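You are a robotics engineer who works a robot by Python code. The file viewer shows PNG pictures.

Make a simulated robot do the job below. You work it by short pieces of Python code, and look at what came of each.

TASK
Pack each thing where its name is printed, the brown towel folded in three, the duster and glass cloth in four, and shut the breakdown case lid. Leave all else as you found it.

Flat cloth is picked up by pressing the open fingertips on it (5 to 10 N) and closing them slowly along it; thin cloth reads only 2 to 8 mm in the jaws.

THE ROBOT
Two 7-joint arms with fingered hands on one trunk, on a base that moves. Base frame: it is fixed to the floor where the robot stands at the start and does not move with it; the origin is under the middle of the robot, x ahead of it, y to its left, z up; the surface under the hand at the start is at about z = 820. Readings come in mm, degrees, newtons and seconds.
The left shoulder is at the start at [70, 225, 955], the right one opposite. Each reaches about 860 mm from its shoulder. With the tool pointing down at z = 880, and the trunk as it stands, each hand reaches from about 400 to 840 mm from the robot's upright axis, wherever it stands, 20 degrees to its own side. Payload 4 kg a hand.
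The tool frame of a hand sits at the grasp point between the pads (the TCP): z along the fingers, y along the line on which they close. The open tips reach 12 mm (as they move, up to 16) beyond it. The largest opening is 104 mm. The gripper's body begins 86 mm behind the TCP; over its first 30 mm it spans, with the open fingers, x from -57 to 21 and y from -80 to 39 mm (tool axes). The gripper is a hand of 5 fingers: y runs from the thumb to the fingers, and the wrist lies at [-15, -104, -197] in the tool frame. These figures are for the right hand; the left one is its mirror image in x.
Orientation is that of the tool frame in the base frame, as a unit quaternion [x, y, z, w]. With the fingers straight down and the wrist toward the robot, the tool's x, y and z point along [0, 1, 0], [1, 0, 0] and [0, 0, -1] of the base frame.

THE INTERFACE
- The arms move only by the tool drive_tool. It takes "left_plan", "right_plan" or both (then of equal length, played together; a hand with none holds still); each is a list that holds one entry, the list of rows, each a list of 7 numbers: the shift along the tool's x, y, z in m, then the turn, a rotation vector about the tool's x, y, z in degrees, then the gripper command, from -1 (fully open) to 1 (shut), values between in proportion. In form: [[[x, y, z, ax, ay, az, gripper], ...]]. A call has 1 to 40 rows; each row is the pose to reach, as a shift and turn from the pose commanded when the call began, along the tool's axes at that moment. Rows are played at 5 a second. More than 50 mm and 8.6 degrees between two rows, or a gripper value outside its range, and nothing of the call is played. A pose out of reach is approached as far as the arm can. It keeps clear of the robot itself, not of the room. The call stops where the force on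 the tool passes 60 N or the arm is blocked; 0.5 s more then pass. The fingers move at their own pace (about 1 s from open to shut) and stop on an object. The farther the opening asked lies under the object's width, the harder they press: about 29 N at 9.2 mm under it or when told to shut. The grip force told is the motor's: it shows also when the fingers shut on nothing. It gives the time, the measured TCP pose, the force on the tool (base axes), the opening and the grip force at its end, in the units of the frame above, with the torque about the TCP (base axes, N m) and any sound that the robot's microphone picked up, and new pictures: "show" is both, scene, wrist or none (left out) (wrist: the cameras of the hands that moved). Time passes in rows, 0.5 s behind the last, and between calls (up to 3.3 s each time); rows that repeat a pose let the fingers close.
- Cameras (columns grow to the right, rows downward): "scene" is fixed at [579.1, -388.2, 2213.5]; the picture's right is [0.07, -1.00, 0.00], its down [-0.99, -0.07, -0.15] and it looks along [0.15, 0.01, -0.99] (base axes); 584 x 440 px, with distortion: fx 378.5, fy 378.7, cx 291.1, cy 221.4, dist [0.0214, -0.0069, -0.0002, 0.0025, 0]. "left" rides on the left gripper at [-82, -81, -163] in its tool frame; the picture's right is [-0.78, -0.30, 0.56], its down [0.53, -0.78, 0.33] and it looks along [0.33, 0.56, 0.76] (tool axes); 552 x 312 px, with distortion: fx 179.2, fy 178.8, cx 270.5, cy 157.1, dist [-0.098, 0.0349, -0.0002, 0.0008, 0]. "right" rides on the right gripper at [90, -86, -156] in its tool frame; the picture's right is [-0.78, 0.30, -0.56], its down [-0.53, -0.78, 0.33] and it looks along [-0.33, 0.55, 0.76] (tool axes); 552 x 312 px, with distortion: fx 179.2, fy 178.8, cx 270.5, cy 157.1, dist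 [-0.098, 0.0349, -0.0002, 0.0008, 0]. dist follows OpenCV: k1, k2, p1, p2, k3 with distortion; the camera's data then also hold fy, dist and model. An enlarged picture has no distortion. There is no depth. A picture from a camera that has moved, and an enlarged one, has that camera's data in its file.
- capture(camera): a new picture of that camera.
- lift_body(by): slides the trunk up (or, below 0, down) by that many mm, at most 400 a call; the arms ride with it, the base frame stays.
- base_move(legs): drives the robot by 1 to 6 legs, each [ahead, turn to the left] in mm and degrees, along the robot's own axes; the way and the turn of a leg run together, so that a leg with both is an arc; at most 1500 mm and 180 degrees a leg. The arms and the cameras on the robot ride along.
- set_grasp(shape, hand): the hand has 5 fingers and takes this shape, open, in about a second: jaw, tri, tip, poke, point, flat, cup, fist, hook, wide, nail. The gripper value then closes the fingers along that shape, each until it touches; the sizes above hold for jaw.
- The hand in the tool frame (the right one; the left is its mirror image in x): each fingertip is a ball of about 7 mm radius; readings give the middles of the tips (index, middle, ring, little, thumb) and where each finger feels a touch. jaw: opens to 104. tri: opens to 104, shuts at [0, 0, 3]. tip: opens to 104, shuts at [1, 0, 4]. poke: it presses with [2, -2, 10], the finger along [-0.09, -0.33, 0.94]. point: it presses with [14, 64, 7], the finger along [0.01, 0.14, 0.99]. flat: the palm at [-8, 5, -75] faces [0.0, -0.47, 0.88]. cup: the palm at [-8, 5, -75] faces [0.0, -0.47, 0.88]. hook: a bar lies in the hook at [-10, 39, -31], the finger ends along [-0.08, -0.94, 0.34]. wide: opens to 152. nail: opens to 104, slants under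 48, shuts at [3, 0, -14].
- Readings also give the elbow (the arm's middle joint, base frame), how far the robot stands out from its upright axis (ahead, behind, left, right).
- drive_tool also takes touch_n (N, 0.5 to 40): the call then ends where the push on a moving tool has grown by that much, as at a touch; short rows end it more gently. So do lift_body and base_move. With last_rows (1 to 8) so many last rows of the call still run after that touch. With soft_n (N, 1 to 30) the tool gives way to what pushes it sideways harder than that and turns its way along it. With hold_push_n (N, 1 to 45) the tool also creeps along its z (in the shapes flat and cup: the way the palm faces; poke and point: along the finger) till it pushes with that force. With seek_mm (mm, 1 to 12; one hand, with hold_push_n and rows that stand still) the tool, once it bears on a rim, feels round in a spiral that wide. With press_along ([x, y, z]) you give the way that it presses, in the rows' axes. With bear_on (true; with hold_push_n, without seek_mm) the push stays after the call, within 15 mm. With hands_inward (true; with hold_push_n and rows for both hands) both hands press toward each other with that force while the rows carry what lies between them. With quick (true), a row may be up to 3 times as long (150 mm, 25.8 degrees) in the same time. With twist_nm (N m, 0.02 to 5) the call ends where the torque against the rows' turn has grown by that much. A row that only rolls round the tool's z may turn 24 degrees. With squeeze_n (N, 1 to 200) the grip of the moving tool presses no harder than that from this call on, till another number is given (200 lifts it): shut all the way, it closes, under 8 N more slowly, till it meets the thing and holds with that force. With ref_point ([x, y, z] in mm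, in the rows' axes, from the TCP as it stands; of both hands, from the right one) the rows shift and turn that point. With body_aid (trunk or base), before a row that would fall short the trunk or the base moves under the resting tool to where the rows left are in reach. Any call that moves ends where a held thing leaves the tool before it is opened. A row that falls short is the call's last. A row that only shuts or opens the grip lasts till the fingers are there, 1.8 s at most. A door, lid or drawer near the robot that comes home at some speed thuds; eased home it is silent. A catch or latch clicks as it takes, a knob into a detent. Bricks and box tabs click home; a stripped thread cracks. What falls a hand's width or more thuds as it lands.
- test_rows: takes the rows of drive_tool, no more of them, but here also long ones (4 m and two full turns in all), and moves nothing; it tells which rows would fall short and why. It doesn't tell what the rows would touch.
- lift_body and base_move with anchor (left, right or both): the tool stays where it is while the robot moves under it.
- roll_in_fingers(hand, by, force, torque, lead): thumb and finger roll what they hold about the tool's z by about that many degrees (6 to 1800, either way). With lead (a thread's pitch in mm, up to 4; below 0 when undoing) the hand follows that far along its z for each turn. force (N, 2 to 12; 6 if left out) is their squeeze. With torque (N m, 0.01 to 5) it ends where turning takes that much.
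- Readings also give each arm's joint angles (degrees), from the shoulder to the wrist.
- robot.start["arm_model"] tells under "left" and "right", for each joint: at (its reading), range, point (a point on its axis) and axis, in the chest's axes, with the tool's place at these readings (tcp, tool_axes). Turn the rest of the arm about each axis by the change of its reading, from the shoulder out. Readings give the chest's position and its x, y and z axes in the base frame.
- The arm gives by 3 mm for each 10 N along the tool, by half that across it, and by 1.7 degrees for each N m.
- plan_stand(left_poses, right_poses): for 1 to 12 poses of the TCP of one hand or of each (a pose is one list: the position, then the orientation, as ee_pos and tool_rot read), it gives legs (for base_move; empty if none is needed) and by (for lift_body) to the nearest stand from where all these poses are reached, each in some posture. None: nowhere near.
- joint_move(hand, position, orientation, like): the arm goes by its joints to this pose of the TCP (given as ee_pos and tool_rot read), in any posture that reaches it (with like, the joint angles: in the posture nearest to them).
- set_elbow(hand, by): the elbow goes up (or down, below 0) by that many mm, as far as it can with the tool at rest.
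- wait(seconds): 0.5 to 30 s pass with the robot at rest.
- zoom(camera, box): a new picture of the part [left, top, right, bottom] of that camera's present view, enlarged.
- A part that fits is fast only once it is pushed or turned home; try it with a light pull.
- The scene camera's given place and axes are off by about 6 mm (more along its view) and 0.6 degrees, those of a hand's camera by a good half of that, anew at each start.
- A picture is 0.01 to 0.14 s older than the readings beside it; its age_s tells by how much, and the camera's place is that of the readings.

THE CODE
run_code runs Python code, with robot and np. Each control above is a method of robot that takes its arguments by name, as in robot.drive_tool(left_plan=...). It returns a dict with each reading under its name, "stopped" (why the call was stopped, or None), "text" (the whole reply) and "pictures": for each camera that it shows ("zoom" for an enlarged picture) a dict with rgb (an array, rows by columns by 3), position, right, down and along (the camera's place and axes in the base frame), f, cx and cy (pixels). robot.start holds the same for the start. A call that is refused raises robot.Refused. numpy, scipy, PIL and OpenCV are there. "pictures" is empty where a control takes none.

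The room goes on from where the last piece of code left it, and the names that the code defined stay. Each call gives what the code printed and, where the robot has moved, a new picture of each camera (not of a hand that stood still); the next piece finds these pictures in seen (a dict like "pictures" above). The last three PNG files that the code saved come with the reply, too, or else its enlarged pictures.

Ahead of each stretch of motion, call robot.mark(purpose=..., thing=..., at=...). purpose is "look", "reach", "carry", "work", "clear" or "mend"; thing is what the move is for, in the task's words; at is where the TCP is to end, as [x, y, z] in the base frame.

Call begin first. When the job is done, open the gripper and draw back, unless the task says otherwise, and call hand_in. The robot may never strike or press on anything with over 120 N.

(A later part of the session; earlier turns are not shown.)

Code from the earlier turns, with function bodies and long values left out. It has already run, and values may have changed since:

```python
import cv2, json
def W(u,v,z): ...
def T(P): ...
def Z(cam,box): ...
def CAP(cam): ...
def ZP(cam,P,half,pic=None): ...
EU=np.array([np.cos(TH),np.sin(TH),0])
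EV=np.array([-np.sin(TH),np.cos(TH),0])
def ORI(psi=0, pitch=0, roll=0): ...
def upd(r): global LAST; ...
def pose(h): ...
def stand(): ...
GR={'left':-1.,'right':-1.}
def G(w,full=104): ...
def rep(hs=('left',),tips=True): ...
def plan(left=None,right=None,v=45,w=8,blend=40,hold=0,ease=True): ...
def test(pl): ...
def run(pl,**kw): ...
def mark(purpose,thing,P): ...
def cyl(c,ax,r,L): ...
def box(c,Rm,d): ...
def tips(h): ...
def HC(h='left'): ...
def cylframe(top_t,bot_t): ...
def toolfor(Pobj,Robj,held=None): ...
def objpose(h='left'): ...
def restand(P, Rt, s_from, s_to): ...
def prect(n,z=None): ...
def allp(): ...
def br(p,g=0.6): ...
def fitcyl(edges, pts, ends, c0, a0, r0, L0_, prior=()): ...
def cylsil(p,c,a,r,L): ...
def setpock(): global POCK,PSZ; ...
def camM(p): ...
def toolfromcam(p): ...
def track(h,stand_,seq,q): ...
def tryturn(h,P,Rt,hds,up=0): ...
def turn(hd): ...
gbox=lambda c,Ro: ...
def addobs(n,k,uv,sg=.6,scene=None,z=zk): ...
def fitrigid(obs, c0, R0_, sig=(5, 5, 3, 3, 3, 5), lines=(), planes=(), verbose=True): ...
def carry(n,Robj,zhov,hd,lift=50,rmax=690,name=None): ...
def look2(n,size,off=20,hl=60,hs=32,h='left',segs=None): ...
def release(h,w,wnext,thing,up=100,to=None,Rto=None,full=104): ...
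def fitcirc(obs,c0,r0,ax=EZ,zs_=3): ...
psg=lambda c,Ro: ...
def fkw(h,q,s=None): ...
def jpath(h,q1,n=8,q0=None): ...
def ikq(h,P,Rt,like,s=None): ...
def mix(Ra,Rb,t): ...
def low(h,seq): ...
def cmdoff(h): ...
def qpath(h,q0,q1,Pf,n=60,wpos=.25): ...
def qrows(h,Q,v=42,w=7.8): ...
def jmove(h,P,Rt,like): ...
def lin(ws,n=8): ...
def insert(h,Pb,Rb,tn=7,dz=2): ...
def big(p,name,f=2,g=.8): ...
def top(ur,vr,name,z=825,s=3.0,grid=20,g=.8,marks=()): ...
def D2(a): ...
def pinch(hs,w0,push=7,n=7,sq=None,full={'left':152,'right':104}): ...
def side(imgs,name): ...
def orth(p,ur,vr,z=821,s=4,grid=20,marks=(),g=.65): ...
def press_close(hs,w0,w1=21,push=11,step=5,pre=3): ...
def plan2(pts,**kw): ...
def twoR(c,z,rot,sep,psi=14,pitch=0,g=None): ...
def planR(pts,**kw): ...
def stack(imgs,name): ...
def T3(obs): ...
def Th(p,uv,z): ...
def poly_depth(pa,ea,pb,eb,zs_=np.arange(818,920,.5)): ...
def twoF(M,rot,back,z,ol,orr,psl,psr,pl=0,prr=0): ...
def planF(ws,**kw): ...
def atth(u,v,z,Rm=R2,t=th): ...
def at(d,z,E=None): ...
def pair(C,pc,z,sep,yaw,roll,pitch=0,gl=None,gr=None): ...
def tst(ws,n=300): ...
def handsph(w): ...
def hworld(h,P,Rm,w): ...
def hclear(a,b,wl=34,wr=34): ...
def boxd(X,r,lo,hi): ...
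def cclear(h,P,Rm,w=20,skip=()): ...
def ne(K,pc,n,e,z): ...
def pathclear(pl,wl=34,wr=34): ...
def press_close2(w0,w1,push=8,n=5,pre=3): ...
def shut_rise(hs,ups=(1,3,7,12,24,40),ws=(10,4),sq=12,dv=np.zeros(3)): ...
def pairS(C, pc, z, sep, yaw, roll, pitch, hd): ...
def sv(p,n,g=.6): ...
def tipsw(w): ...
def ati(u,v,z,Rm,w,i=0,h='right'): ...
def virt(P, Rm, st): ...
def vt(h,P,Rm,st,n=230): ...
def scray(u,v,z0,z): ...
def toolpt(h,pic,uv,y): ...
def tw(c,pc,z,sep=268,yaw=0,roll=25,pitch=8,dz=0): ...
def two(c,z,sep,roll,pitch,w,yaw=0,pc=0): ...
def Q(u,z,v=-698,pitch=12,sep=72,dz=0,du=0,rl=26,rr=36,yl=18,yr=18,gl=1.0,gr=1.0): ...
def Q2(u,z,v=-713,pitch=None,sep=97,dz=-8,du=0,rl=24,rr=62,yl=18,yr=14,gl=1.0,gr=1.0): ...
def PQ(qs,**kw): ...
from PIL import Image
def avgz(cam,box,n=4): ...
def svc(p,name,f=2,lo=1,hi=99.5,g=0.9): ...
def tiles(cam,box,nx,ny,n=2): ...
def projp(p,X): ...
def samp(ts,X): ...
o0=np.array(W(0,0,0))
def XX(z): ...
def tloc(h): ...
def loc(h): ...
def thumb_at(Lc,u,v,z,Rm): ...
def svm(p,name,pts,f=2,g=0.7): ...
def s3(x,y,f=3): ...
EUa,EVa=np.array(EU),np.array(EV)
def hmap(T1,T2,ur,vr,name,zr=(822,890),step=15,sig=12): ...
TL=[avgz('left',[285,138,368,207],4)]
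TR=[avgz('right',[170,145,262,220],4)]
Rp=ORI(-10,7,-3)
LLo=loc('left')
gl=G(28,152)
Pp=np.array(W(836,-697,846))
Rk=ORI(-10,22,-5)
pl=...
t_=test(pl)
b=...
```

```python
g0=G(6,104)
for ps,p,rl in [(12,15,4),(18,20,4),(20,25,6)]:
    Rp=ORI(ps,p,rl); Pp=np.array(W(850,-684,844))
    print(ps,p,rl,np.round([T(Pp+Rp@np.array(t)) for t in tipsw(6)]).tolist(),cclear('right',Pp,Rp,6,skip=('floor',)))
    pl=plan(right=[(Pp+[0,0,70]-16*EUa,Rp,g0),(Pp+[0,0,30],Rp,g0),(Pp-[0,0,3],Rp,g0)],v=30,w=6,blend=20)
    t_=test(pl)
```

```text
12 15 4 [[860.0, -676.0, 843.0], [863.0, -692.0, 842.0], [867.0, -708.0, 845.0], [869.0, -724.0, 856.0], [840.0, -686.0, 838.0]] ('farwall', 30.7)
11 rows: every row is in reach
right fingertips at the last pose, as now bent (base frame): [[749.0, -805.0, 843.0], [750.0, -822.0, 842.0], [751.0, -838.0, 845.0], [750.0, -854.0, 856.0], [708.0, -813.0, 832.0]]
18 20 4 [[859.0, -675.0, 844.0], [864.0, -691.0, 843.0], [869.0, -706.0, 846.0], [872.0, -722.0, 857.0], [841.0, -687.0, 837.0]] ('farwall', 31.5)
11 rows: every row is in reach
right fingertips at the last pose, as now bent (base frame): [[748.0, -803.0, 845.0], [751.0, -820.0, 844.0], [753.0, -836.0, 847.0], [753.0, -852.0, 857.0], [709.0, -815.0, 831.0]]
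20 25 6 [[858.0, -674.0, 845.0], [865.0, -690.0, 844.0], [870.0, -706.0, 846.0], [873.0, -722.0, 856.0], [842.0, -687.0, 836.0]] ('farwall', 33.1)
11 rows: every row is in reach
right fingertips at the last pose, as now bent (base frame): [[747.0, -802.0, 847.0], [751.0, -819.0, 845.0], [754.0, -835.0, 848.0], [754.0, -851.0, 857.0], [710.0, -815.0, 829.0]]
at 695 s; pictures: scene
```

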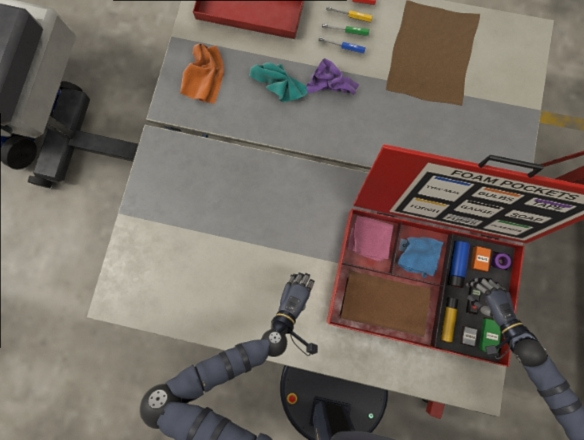

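```python
Rp=ORI(12,15,4); Pp=np.array(W(847,-686,843))
pl=plan(right=[(Pp+[0,0,78]-16*EUa,Rp,g0),(Pp+[0,0,36],Rp,g0)],v=30,w=6,blend=20)
mark('work','glass cloth',Pp)
r=run(pl)
pl=plan(right=[(Pp,Rp,g0)],v=6,w=6,hold=3)
t_=test(pl)
r=run(pl,touch_n=6)
rep(('right',),True)
b=avgz('right',[215,130,330,235],2); svc(b,'b0.png',f=2)
Pn=np.array(W(790,-770,1060)); Rn=ORI(8,30,6)
pl=plan(right=[(pose('right')[0]+[0,0,70]-10*EUa,Rp,g0),(Pn,Rn,G(30,104))],v=35,w=6,blend=30)
t_=test(pl)
if 'every row is in reach' in t_['text']:
    mark('clear','glass cloth',Pn)
    r=run(pl); rep(('right',),False)
    top((720,930),(-830,-610),'t.png',z=838,s=4.0)
    b=ZP('right',W(820,-715,835),48); svc(b,'b.png',f=2)
```

```text
11 rows: every row is in reach
right fingertips at the last pose, as now bent (base frame): [[735.0, -807.0, 842.0], [736.0, -823.0, 841.0], [737.0, -840.0, 844.0], [737.0, -857.0, 855.0], [716.0, -813.0, 837.0]]
t 701.2 stopped: None stand [160.0, -590.0, 1.3, 1339.3]
right uvz [ 846.8 -685.1  845.2] psi 12.1 z [0.24, 0.12, -0.96] F [-0.2  2.   4.5] w 8.1 gf 2.0 q [39, 18, -55, 58, 14, -27, 41] elb [448.0, -893.0, 1099.0]
   tips [[5.6, 9.9, 2.9], [-11.9, 8.9, 2.7], [-26.3, 10.4, -0.5], [-42.8, 13.2, -12.3], [-0.6, -9.7, 2.5]]
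    left_mean force [-0.17, -0.89, 0.16]
    right_mean force [-0.11, 2.02, 4.74]
    right joints allow a turn about the tool's z of [90.0, -20.0]
9 rows: every row is in reach
right fingertips at the last pose, as now bent (base frame): [[664.0, -881.0, 1061.0], [664.0, -899.0, 1059.0], [664.0, -914.0, 1061.0], [660.0, -931.0, 1071.0], [647.0, -887.0, 1050.0]]
t 703.4 stopped: None stand [160.8, -590.3, 1.3, 1338.0]
right uvz [ 789.4 -770.4 1057.8] psi 8.0 z [0.48, 0.17, -0.86] F [-0.5  0.1 -1.6] w 29.4 gf 0.1 q [31, 45, -43, 108, 9, -44, 54] elb [377.0, -1036.0, 1138.0]
    right joints allow a turn about the tool's z of [130.0, -40.0]
at 703 s; pictures: scene, right, b0.png, t.png, b.png
```

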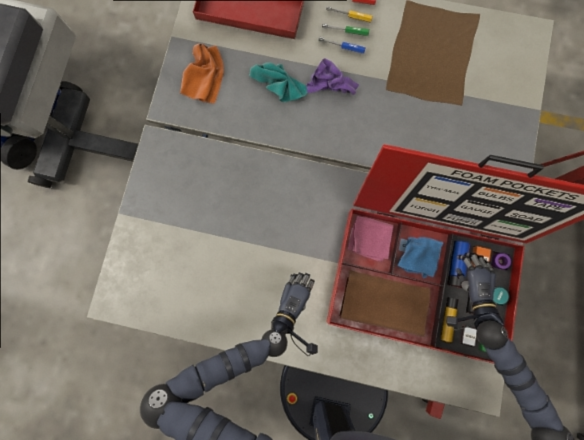

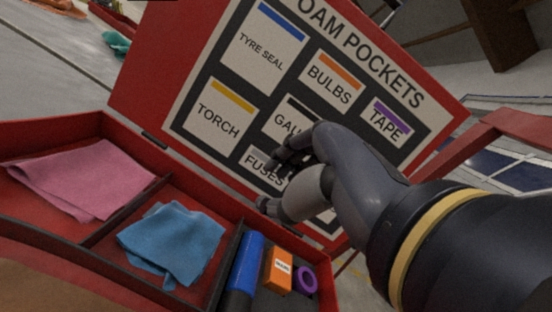

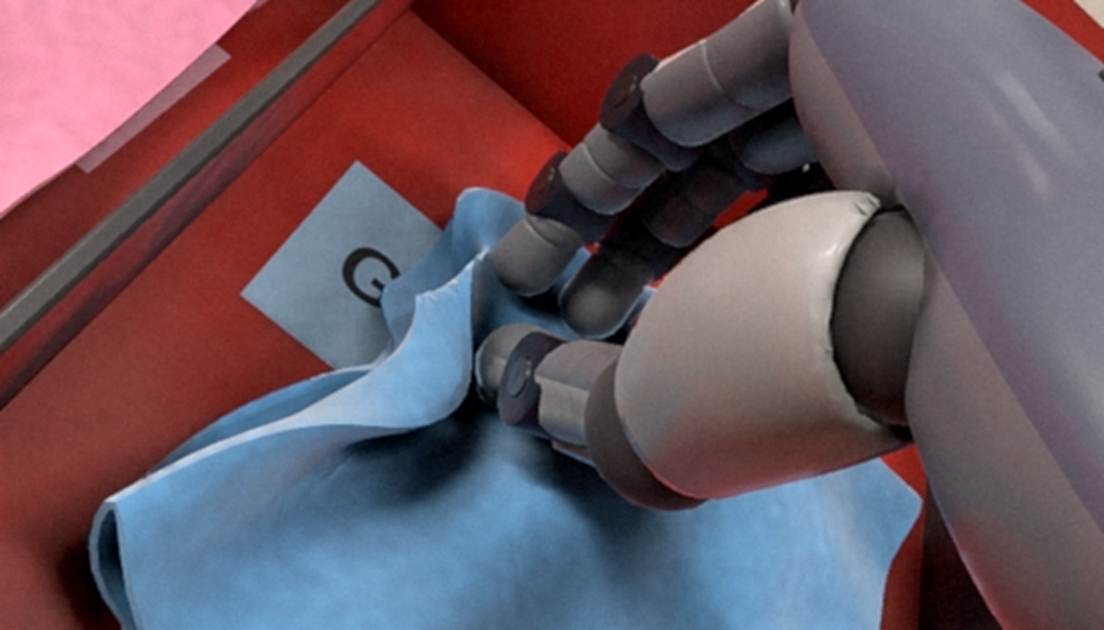

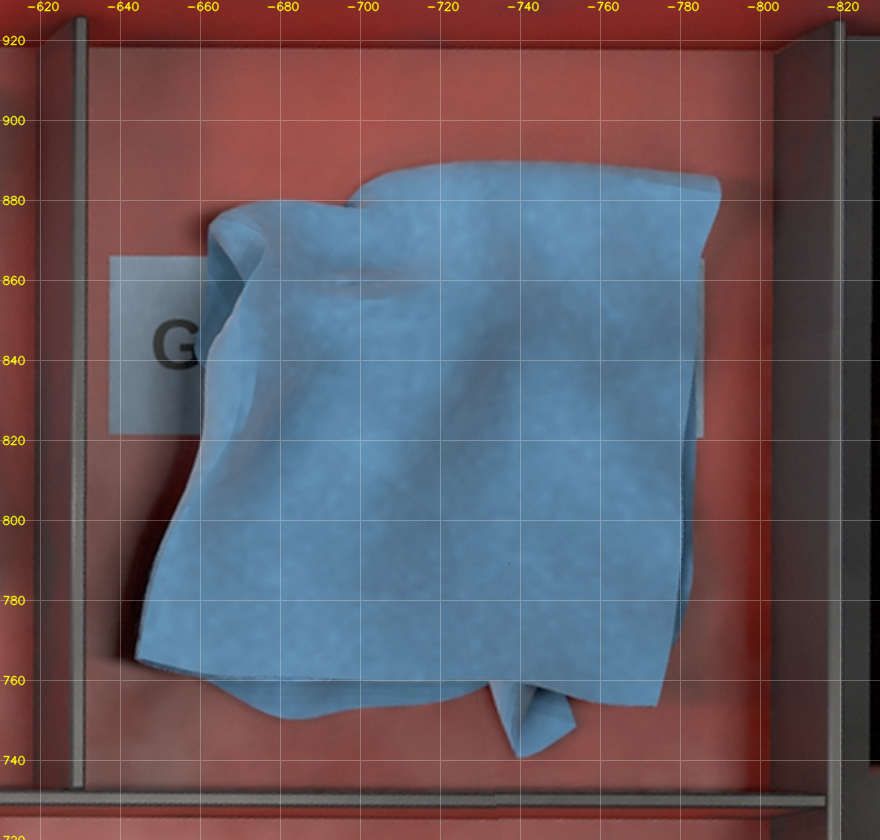

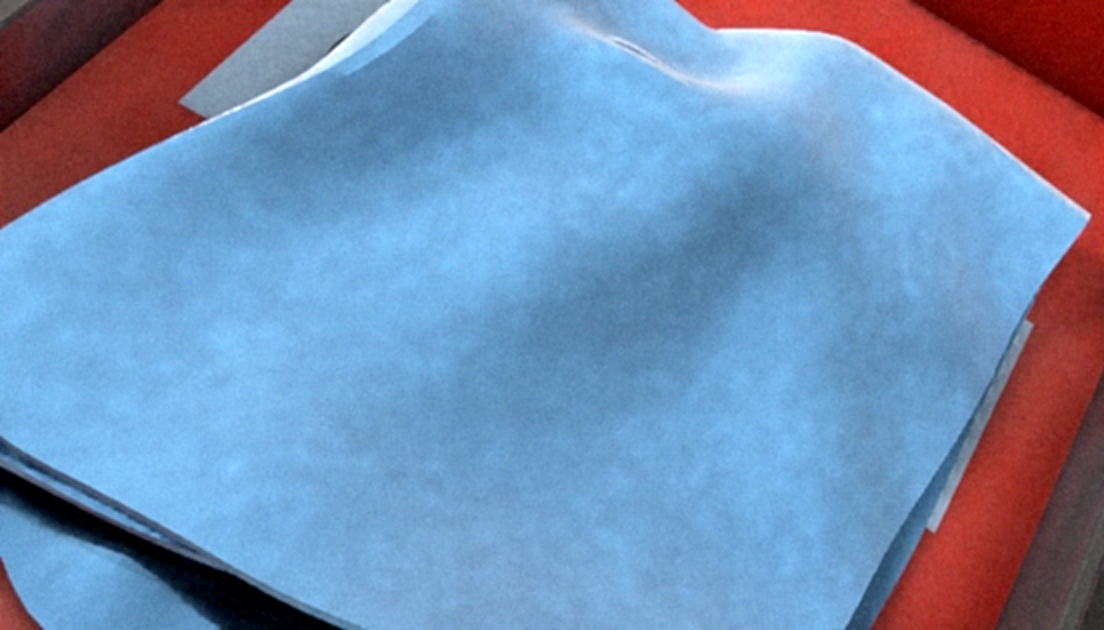

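```python
TR=[avgz('right',[110,192,232,296],4)]; TL=[avgz('left',[380,55,480,115],4)]; TS=[avgz('scene',[392,232,450,282],4)]
hmap(TS,TR,(730,910),(-810,-630),'hm.png')
svc(TL[0],'a.png',f=2); svc(TR[0],'b.png',f=2)
```

```text
at 703 s; pictures: hm.png, a.png, b.png
```

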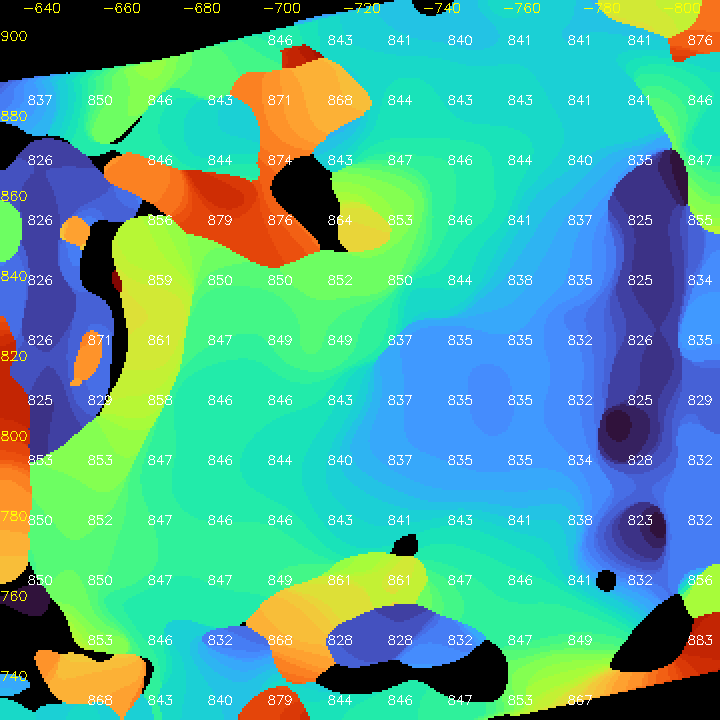

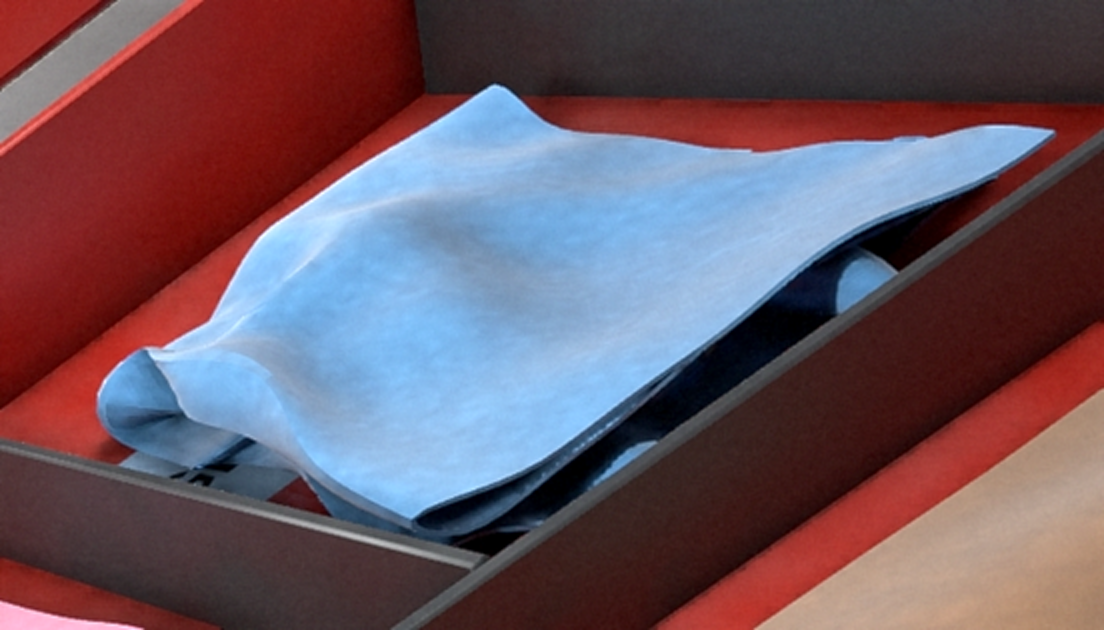

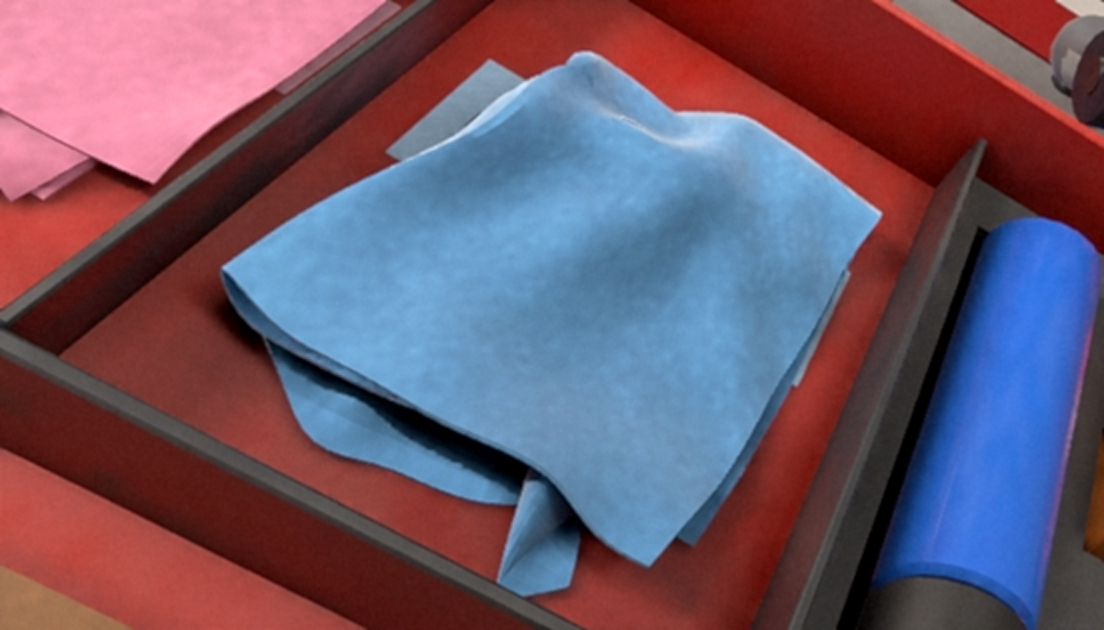

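```python
top((490,950),(-1070,-410),'t.png',z=845,s=1.8)
hs=avgz('scene',[465,140,555,195],3); svc(hs,'h.png',f=2)
hl=HC('left'); big(CAP('left'),'l.png',2,0.8)
```

```text
at 703 s; pictures: t.png, h.png, l.png
```

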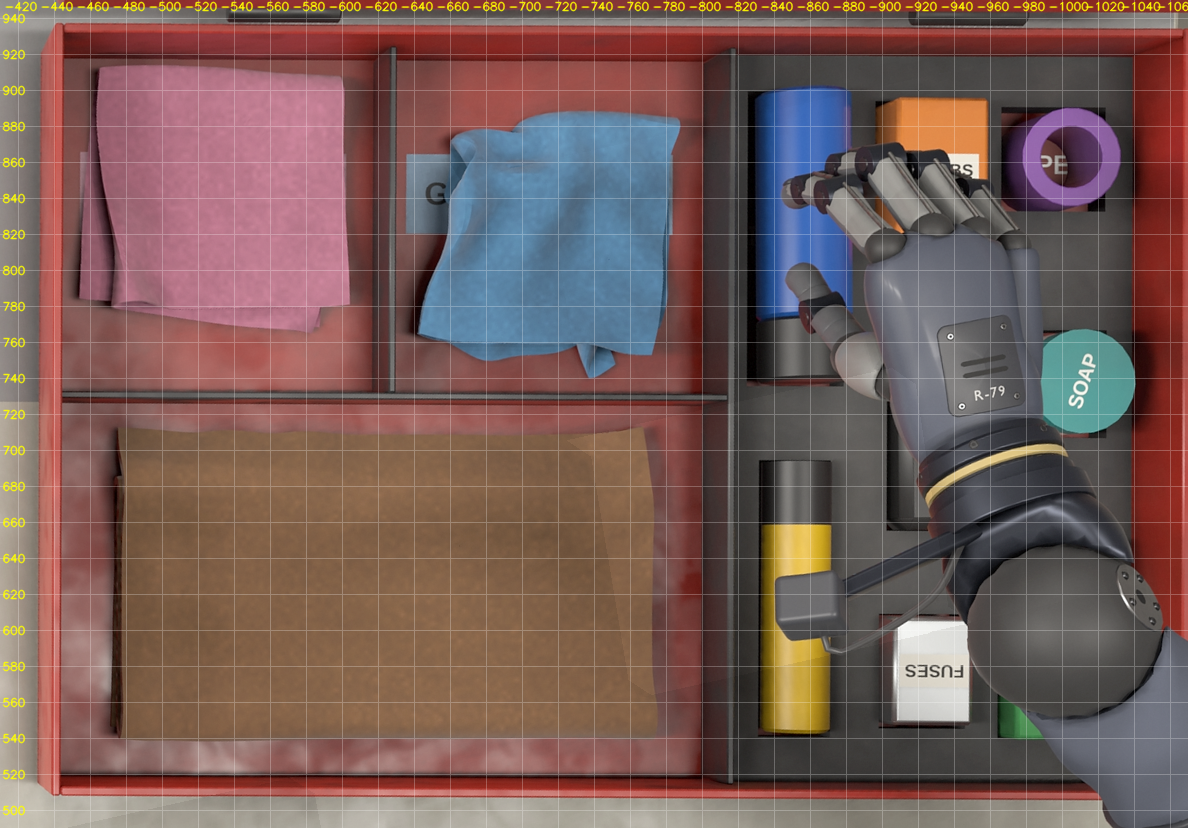

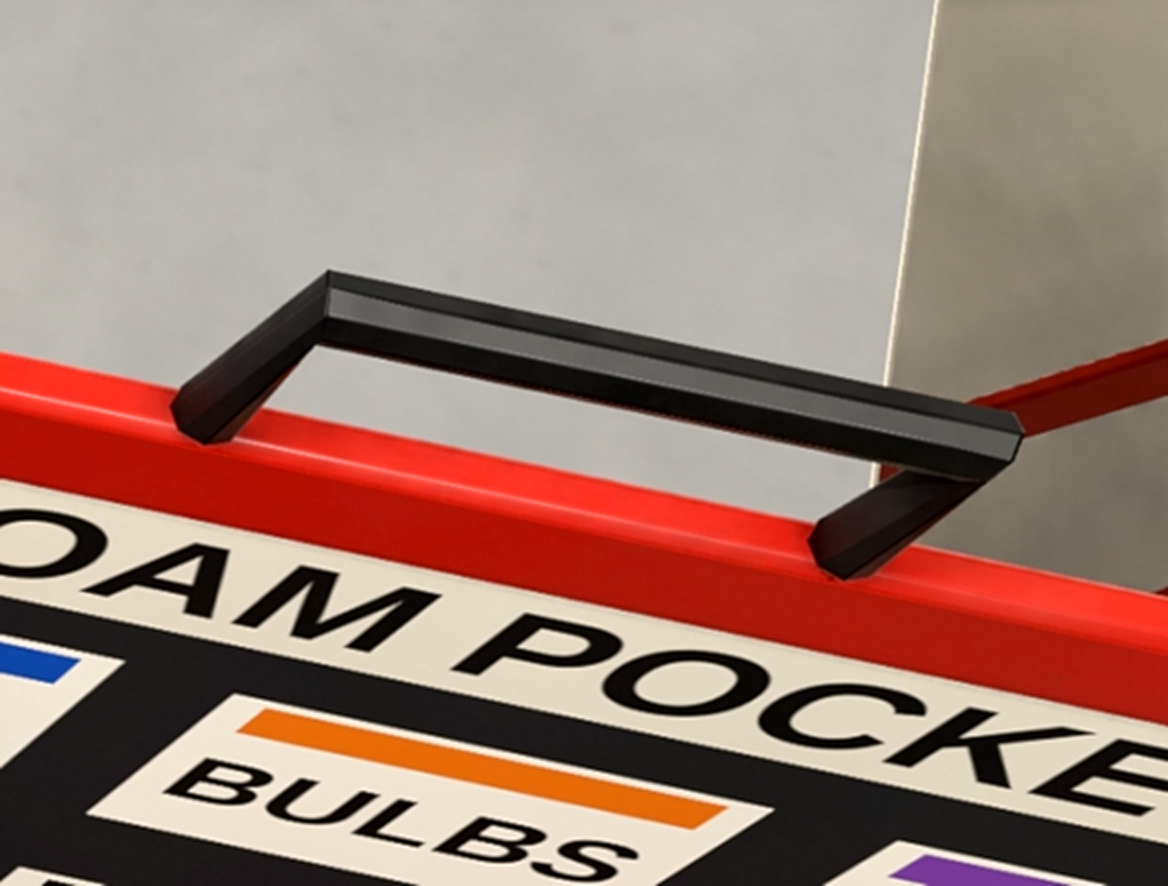

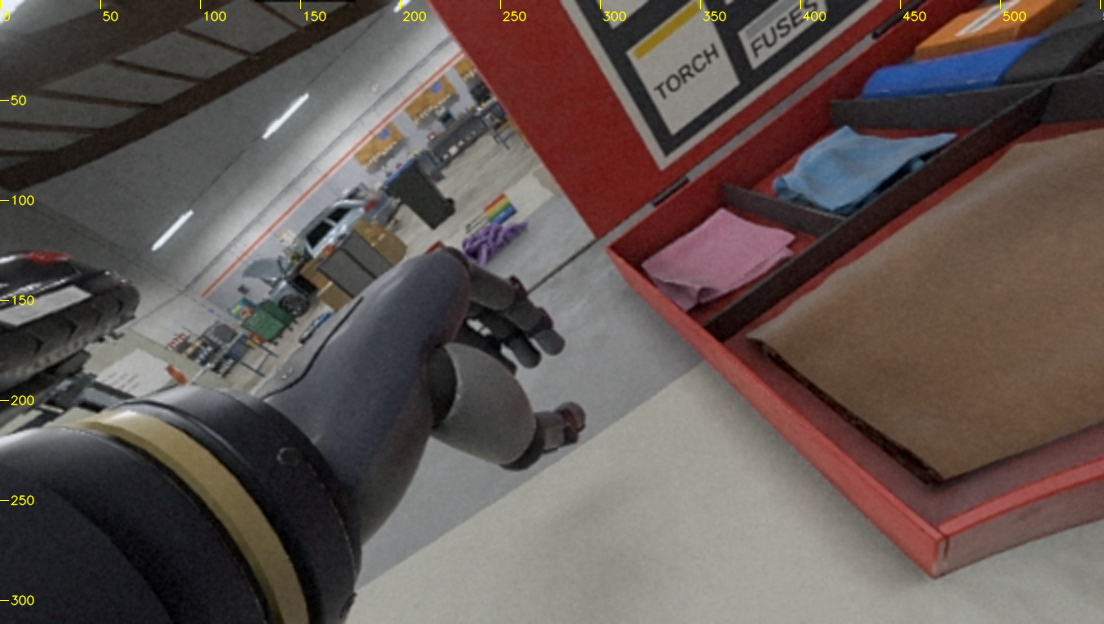

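```python
def zoomat(cam,P,half):
    return ZP(cam,P,half)
Ph=W(930,-567,900)
h1=ZP('left',Ph,26); h2=ZP('right',Ph,30); h3=ZP('scene',Ph,24)
for p,n in ((h1,'h1.png'),(h2,'h2.png'),(h3,'h3.png')): svm(p,n,[(926,-567,900)],f=2,g=0.6)
```

```text
at 703 s; pictures: h1.png, h2.png, h3.png
```

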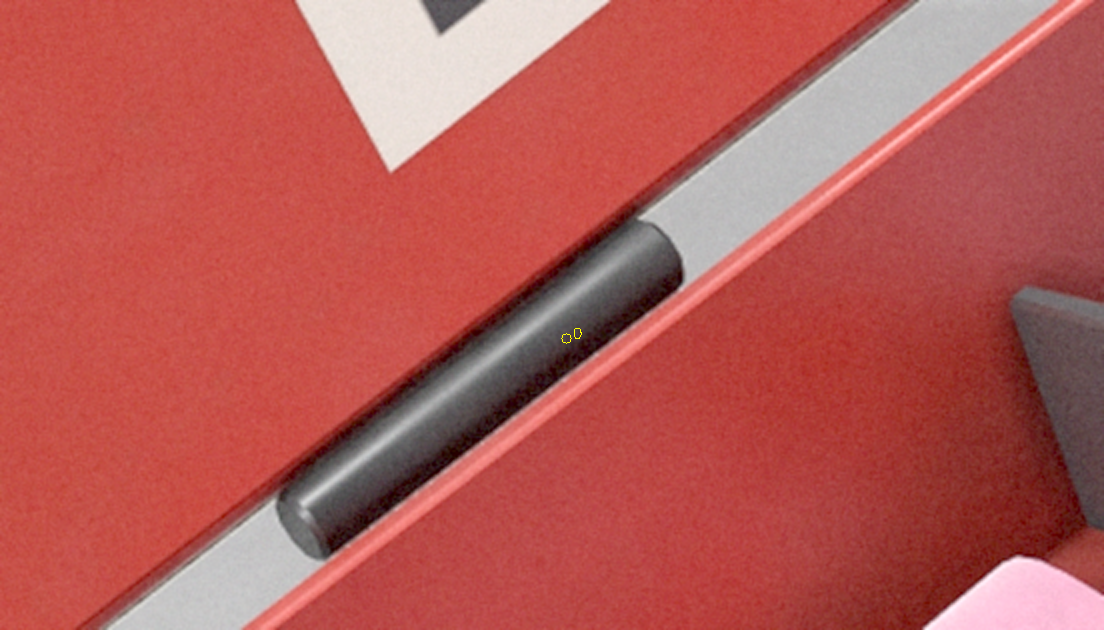

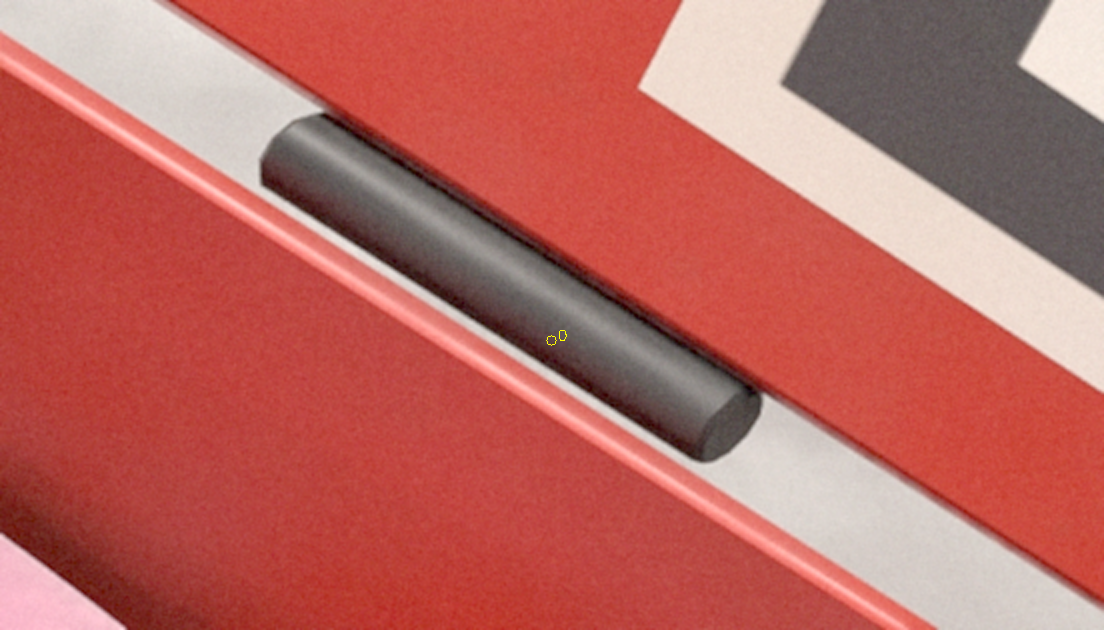

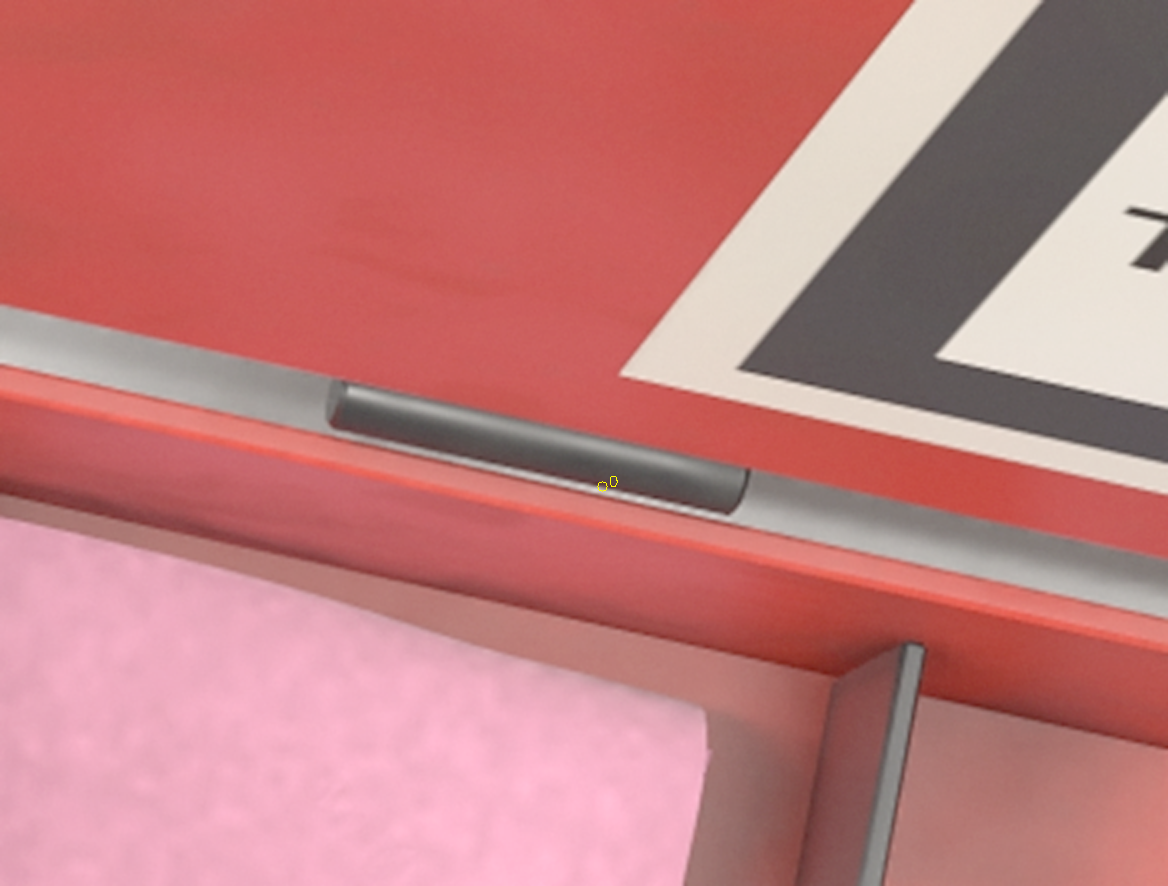

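```python
h=lambda x,y:(x/2,y/2)
print(T3([(h1,h(299,527)),(h2,h(287,146)),(h3,h(337,405))]))
print(T3([(h1,h(659,252)),(h2,h(733,426)),(h3,h(739,491))]))
print(T3([(h1,h(391,173)),(h2,h(639,88)),(h3,h(619,375))]))
for z in (1340,1350,1360): print(z,np.round(Th(hs,h(328,305),z),1),np.round(Th(hs,h(1000,440),z),1))
for z in (1305,1315): print(z,np.round(Th(hs,h(205,410),z),1),np.round(Th(hs,h(842,545),z),1))
print(stand() if callable(stand) else stand)
import dis
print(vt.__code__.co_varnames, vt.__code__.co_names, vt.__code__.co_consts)
```

```text
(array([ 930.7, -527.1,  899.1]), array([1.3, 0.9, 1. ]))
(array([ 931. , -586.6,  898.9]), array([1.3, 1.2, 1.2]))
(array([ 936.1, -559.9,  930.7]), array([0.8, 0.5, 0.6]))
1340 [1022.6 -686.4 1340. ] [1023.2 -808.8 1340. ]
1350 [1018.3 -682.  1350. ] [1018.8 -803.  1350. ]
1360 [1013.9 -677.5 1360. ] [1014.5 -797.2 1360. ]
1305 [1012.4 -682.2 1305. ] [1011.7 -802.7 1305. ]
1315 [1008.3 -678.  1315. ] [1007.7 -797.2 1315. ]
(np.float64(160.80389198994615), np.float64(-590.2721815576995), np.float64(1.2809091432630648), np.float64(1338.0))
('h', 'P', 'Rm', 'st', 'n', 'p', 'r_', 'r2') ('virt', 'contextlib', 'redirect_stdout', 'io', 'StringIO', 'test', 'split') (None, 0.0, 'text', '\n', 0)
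at 703 s; pictures: none, as the robot has not moved
```

```python
HU,HZ,RB=931.,899.,468.4
def bar(a,v=-737): return np.array(W(HU-RB*np.cos(np.radians(a)),v,HZ+RB*np.sin(np.radians(a))))
def gp(a,p,dep=10,v=-748,ps=0,rl=0):
    Rm=ORI(ps,p,rl); return bar(a,v)+Rm[:,2]*dep,Rm
st0=tuple(float(x) for x in stand())
for st in [st0,(st0[0]-150,st0[1],st0[2],st0[3]),(st0[0]-250,st0[1],st0[2],st0[3]),(st0[0]-250,st0[1],st0[2],st0[3]-120)]:
    print(np.round(st))
    for a in (100,85,70,55,40,20,0):
        o=[]
        for p in (35,50,65,80):
            P,Rm=gp(a,p); x=vt('right',P,Rm,st); o.append('ok' if 'every row' in str(x) or x is True else str(x)[-38:])
        print(' ',a,o)
```

```text
[ 161. -590.    1. 1338.]
  100 ['ok', 'ok', 'ok', 'ok']
  85 ['ok', 'ok', 'ok', 'ok']
  70 ['ok', 'ok', 'ok', 'ok']
  55 ['ok', 'id the robot looks for a place from wh', ' the robot looks for a place from whic', 'ok']
  40 ['id the robot looks for a place from wh', 'd the robot looks for a place from whi', ' the robot looks for a place from whic', 'ok']
  20 [' the robot looks for a place from whic', 'ok', 'ok', 'ok']
  0 ['ok', 'ok', 'ok', 'ok']
[  11. -590.    1. 1338.]
  100 ['.0 to the left; with body_aid the robo', '.0 to the left; with body_aid the robo', '0 to the left; with body_aid the robot', '0.0 to the left; with body_aid the rob']
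  85 ['ok', 'ok', 'ok', 'ok']
  70 ['ok', 'ok', 'ok', 'ok']
  55 ['ok', 'ok', 'ok', 'ok']
  40 ['ok', 'ok', 'ok', 'ok']
  20 ['ok', 'ok', 'ok', 'ok']
  0 ['ok', 'ok', 'ok', 'ok']
[ -89. -590.    1. 1338.]
  100 ['.0 to the left; with body_aid the robo', '.0 to the left; with body_aid the robo', '0.0 to the left; with body_aid the rob', '0.0 to the left; with body_aid the rob']
  85 ['.0 to the left; with body_aid the robo', '0 to the left; with body_aid the robot', '0 to the left; with body_aid the robot', '0 to the left; with body_aid the robot']
  70 ['ok', 'ok', 'ok', 'ok']
  55 ['ok', 'ok', 'ok', 'ok']
  40 ['ok', 'ok', 'ok', 'ok']
  20 ['ok', 'ok', 'ok', 'ok']
  0 ['ok', 'ok', 'ok', 'ok']
[ -89. -590.    1. 1218.]
  100 ['.0 to the left; with body_aid the robo', '.0 to the left; with body_aid the robo', '0.0 to the left; with body_aid the rob', '0.0 to the left; with body_aid the rob']
  85 ['.0 to the left; with body_aid the robo', '.0 to the left; with body_aid the robo', '200.0 mm ahead and 0.0 to the left; wi', '0.0 to the left; with body_aid the rob']
  70 ['ok', 'ok', 'ok', 'ok']
  55 ['ok', 'ok', 'ok', 'ok']
  40 ['ok', 'ok', 'ok', 'ok']
  20 ['ok', 'ok', 'ok', 'ok']
  0 ['ok', 'ok', 'ok', 'ok']
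at 703 s; pictures: scene
```

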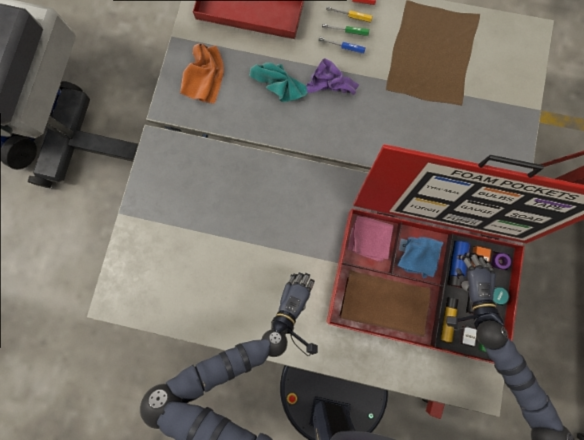

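```python
Pg,Rg=gp(100.2,38,dep=10,v=-728)
g45=G(46,104)
Ppre=Pg-Rg[:,2]*62
wps=[(np.array(W(860,-745,1320)),ORI(3,36,2),g45),(np.array(W(935,-730,1408)),Rg,g45),(Ppre,Rg,g45)]
print(np.round(T(Pg)),np.round(T(Ppre)),[cclear('right',w[0],w[1],46) for w in wps])
pl=plan(right=wps,v=42,w=6,blend=40)
t_=test(pl)
t2=test(plan(right=wps+[(Pg,Rg,g45),gp(80,38,10,-728)+(g45,)],v=42,w=6,blend=0))
if 'every row is in reach' in t_['text'] and 'every row is in reach' in t2['text']:
    mark('reach','breakdown case lid',Ppre)
    r=run(pl); rep(('right',),False)
    hr=ZP('right',bar(100.2),70); svm(hr,'hr.png',[tuple(T(bar(100.2,v))) for v in (-677,-737,-797)])
```

```text
[1020. -728. 1352.] [ 982. -728. 1401.] [('lid', 101.7), ('lid', 30.1), ('lid', -15.9)]
12 rows: every row is in reach
right fingertips at the last pose, as now bent (base frame): [[871.0, -875.0, 1411.0], [869.0, -892.0, 1411.0], [864.0, -907.0, 1414.0], [855.0, -921.0, 1425.0], [836.0, -875.0, 1385.0]]
18 rows: every row is in reach
right fingertips at the last pose, as now bent (base frame): [[747.0, -854.0, 1363.0], [744.0, -871.0, 1363.0], [739.0, -886.0, 1366.0], [731.0, -900.0, 1377.0], [711.0, -854.0, 1337.0]]
t 706.3 stopped: None stand [160.6, -590.2, 1.3, 1338.7]
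right uvz [ 981.3 -729.  1401.5] psi 0.0 z [0.61, 0.0, -0.79] F [-1.1 -0.7  0.2] w 45.3 gf 0.0 q [85, 16, -44, 63, 20, -61, 34] elb [558.0, -884.0, 1323.0]
    right joints allow a turn about the tool's z of [70.0, -60.0]
at 706 s; pictures: scene, right, hr.png
```

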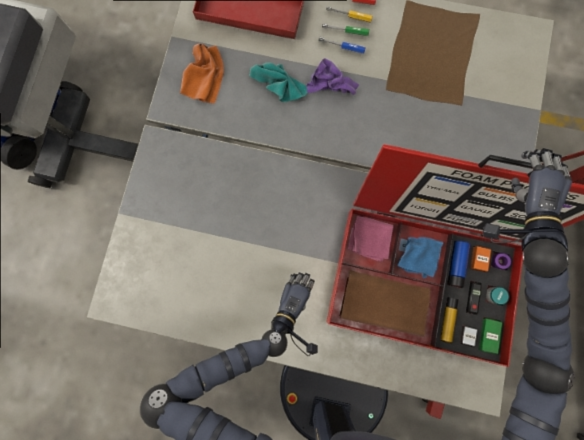

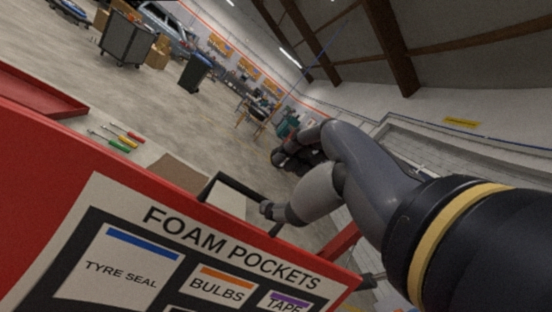

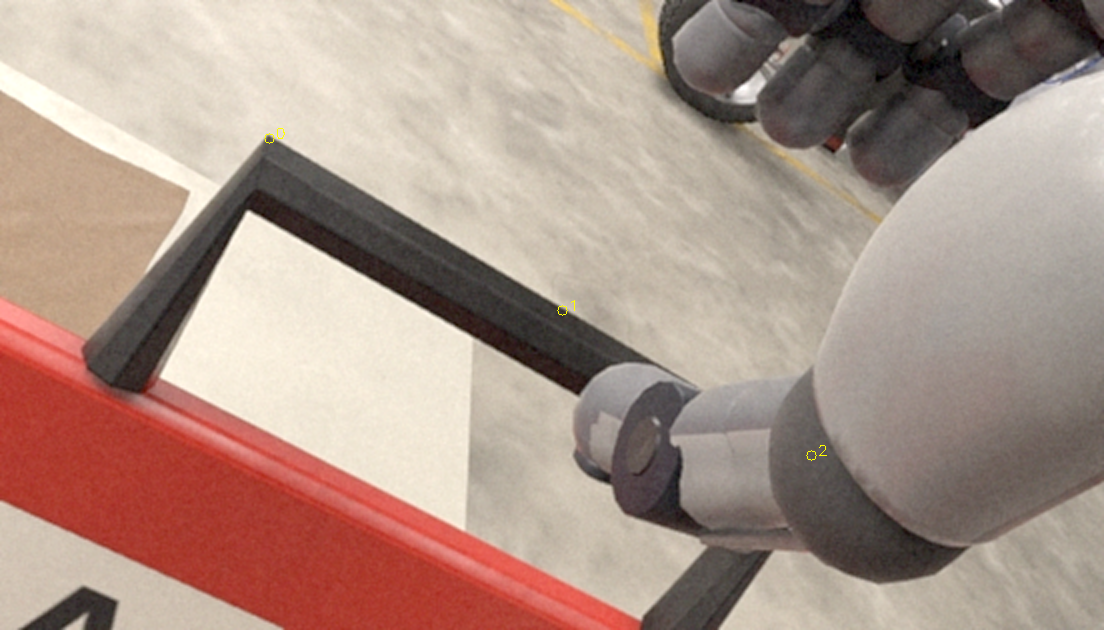

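```python
print(T3([(hr,h(261,171)),(hs,h(327,307))]))
print(T3([(hr,h(270,137)),(hs,h(329,271))]))
print(T3([(hr,h(247,210)),(hs,h(320,345))]))
print(T3([(hr,h(120,368)),(hs,h(205,415))]))
print(np.round(T(hr['position'])))
# bar centre line from hand cam: ray through mid of silhouette near the middle
c0=T(hr['position'])
for uv in [(400,212),(400,296),(400,254),(550,298),(550,377),(550,338)]:
    p1=Th(hr,h(*uv),1355); print(uv,np.round(p1,1))
```

```text
(array([1016.6, -680.1, 1352.7]), array([0.5, 0.5]))
(array([1022.1, -678.5, 1355.8]), array([0.1, 0.1]))
(array([1010.9, -681.4, 1348.6]), array([0.7, 0.7]))
(array([1009.2, -679.9, 1310.5]), array([0.1, 0.1]))
[ 813. -642. 1472.]
(400, 212) [1023.8 -705.1 1355. ]
(400, 296) [1000. -707. 1355.]
(400, 254) [1011.4 -706.1 1355. ]
(550, 298) [1024.4 -738.3 1355. ]
(550, 377) [1000.9 -737.4 1355. ]
(550, 338) [1012.  -737.8 1355. ]
at 706 s; pictures: none, as the robot has not moved
```

```python
RB=461.7; A0=100.7
Pg,Rg=gp(A0,38,dep=10,v=-730)
mark('reach','breakdown case lid',Pg)
pl=plan(right=[(Pg,Rg,G(38,104))],v=14,w=6)
t_=test(pl)
r=run(pl,touch_n=8); rep(('right',),False)
if r['stopped'] is None:
    r=robot.drive_tool(right_plan=[[[0,0,0,0,0,0,1.0]]*3],squeeze_n=14); upd(r); GR['right']=1.0
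    rep(('right',),True)
    print([l for l in r['text'].split('\n') if 'touch' in l or 'feel' in l])
hr=Z('right',[205,130,335,245]); svm(hr,'hr.png',[])
```

```text
7 rows: every row is in reach
right fingertips at the last pose, as now bent (base frame): [[919.0, -884.0, 1360.0], [916.0, -900.0, 1360.0], [912.0, -916.0, 1363.0], [902.0, -931.0, 1373.0], [870.0, -881.0, 1323.0]]
t 709.6 stopped: None stand [161.0, -590.1, 1.3, 1338.7]
right uvz [1023.5 -729.5 1343.5] psi 0.0 z [0.61, 0.0, -0.79] F [0.5 0.6 1. ] w 38.8 gf 0.1 q [82, 12, -45, 51, 17, -49, 34] elb [561.0, -863.0, 1309.0]
    right joints allow a turn about the tool's z of [50.0, -50.0]
t 712.9 stopped: None stand [162.4, -590.1, 1.3, 1338.6]
right uvz [1024.4 -729.4 1342.5] psi 0.4 z [0.61, 0.0, -0.79] F [ 1.9  1.2 -3.8] w 1.9 gf 14.3 q [82, 12, -45, 51, 18, -49, 33] elb [561.0, -864.0, 1309.0]
   tips [[5.1, 2.8, 3.3], [-10.9, 2.5, 1.6], [-27.6, 1.7, 0.3], [-43.6, 9.0, -11.9], [0.1, -8.3, 1.9]]
    left_mean force [-0.68, -1.25, -0.95]
    right_mean force [1.17, 1.44, 0.3]
    right_touch [[4.8, 2.1, -4.0], None, [-28.1, 2.9, -6.7], [-43.5, 5.1, -11.9], [0.3, -7.2, -8.6]]
    right joints allow a turn about the tool's z of [50.0, -50.0]
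['right_touch: [[4.8, 2.1, -4.0], -, [-28.1, 2.9, -6.7], [-43.5, 5.1, -11.9], [0.3, -7.2, -8.6]]']
at 713 s; pictures: scene, right, hr.png
```

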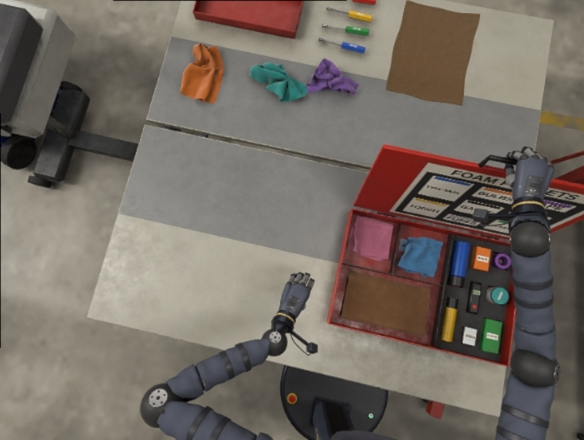

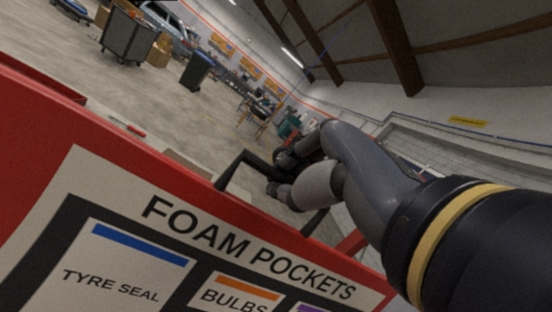

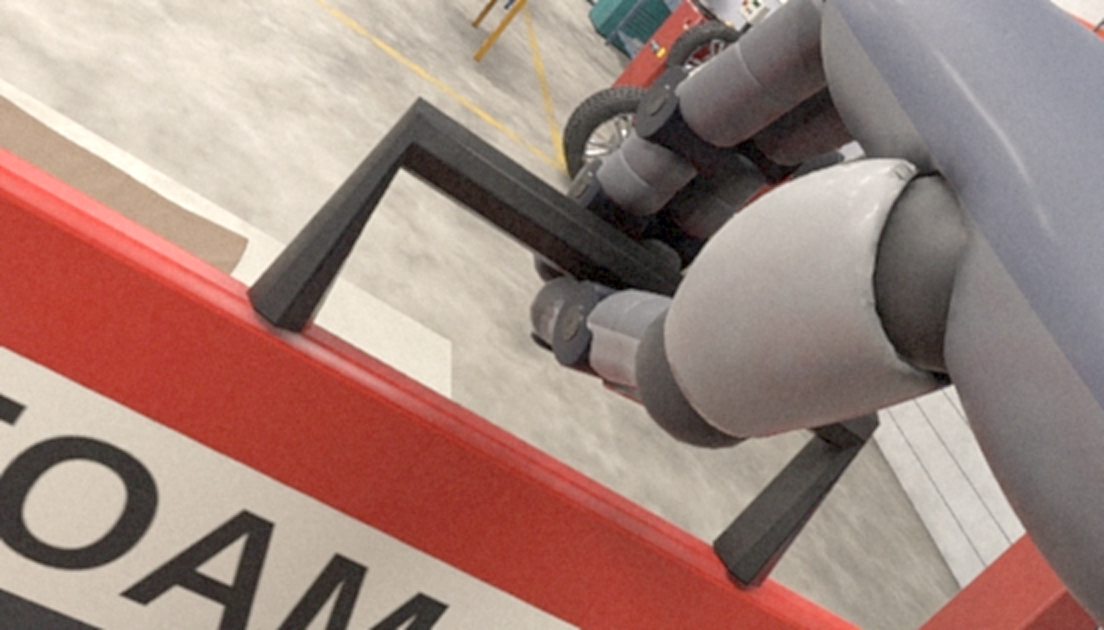

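```python
def pitch_of(a): return float(np.interp(a,[0,15,45,70,100.7],[64,64,52,41,38]))
def arc(a1,a2,step=4):
    n=max(1,int(np.ceil(abs(a1-a2)/step)))
    return [gp(a,pitch_of(a),dep=10,v=-730)+(1.0,) for a in np.linspace(a1,a2,n+1)[1:]]
wps=arc(A0,78)
pl=plan(right=wps,v=15,w=5,blend=8)
t_=test(pl)
if 'every row is in reach' in t_['text']:
    mark('work','breakdown case lid',wps[-1][0])
    r=run(pl); rep(('right',),True)
    print([l for l in r['text'].split('\n') if 'touch' in l or 'sound' in l or 'stands out' in l])
hr=Z('right',[205,130,335,245]); svm(hr,'hr.png',[])
```

```text
14 rows: every row is in reach
right fingertips at the last pose, as now bent (base frame): [[716.0, -851.0, 1344.0], [713.0, -866.0, 1345.0], [708.0, -883.0, 1345.0], [703.0, -898.0, 1359.0], [707.0, -854.0, 1338.0]]
t 716.0 stopped: None stand [165.1, -590.8, 1.3, 1338.3]
right uvz [ 843.8 -729.5 1343.2] psi -0.4 z [0.65, -0.01, -0.76] F [  3.9   0.9 -18.9] w 0.6 gf 14.3 q [68, 30, -44, 107, 13, -80, 48] elb [515.0, -962.0, 1242.0]
   tips [[6.2, 0.5, 2.0], [-10.9, 2.5, 1.6], [-27.6, 1.7, 0.3], [-43.6, 6.4, -11.8], [1.4, -11.6, 2.6]]
    right_touch [[5.8, 0.3, -5.1], None, [-28.6, 0.2, -6.3], [-42.9, 2.4, -11.2], [0.1, -10.4, -7.8]]
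    right joints allow a turn about the tool's z of [90.0, -210.0]
['right_touch: [[5.8, 0.3, -5.1], -, [-28.6, 0.2, -6.3], [-42.9, 2.4, -11.2], [0.1, -10.4, -7.8]]', 'stands out: [700.0, 270.0, 610.0, 460.0]']
at 716 s; pictures: scene, right, hr.png
```

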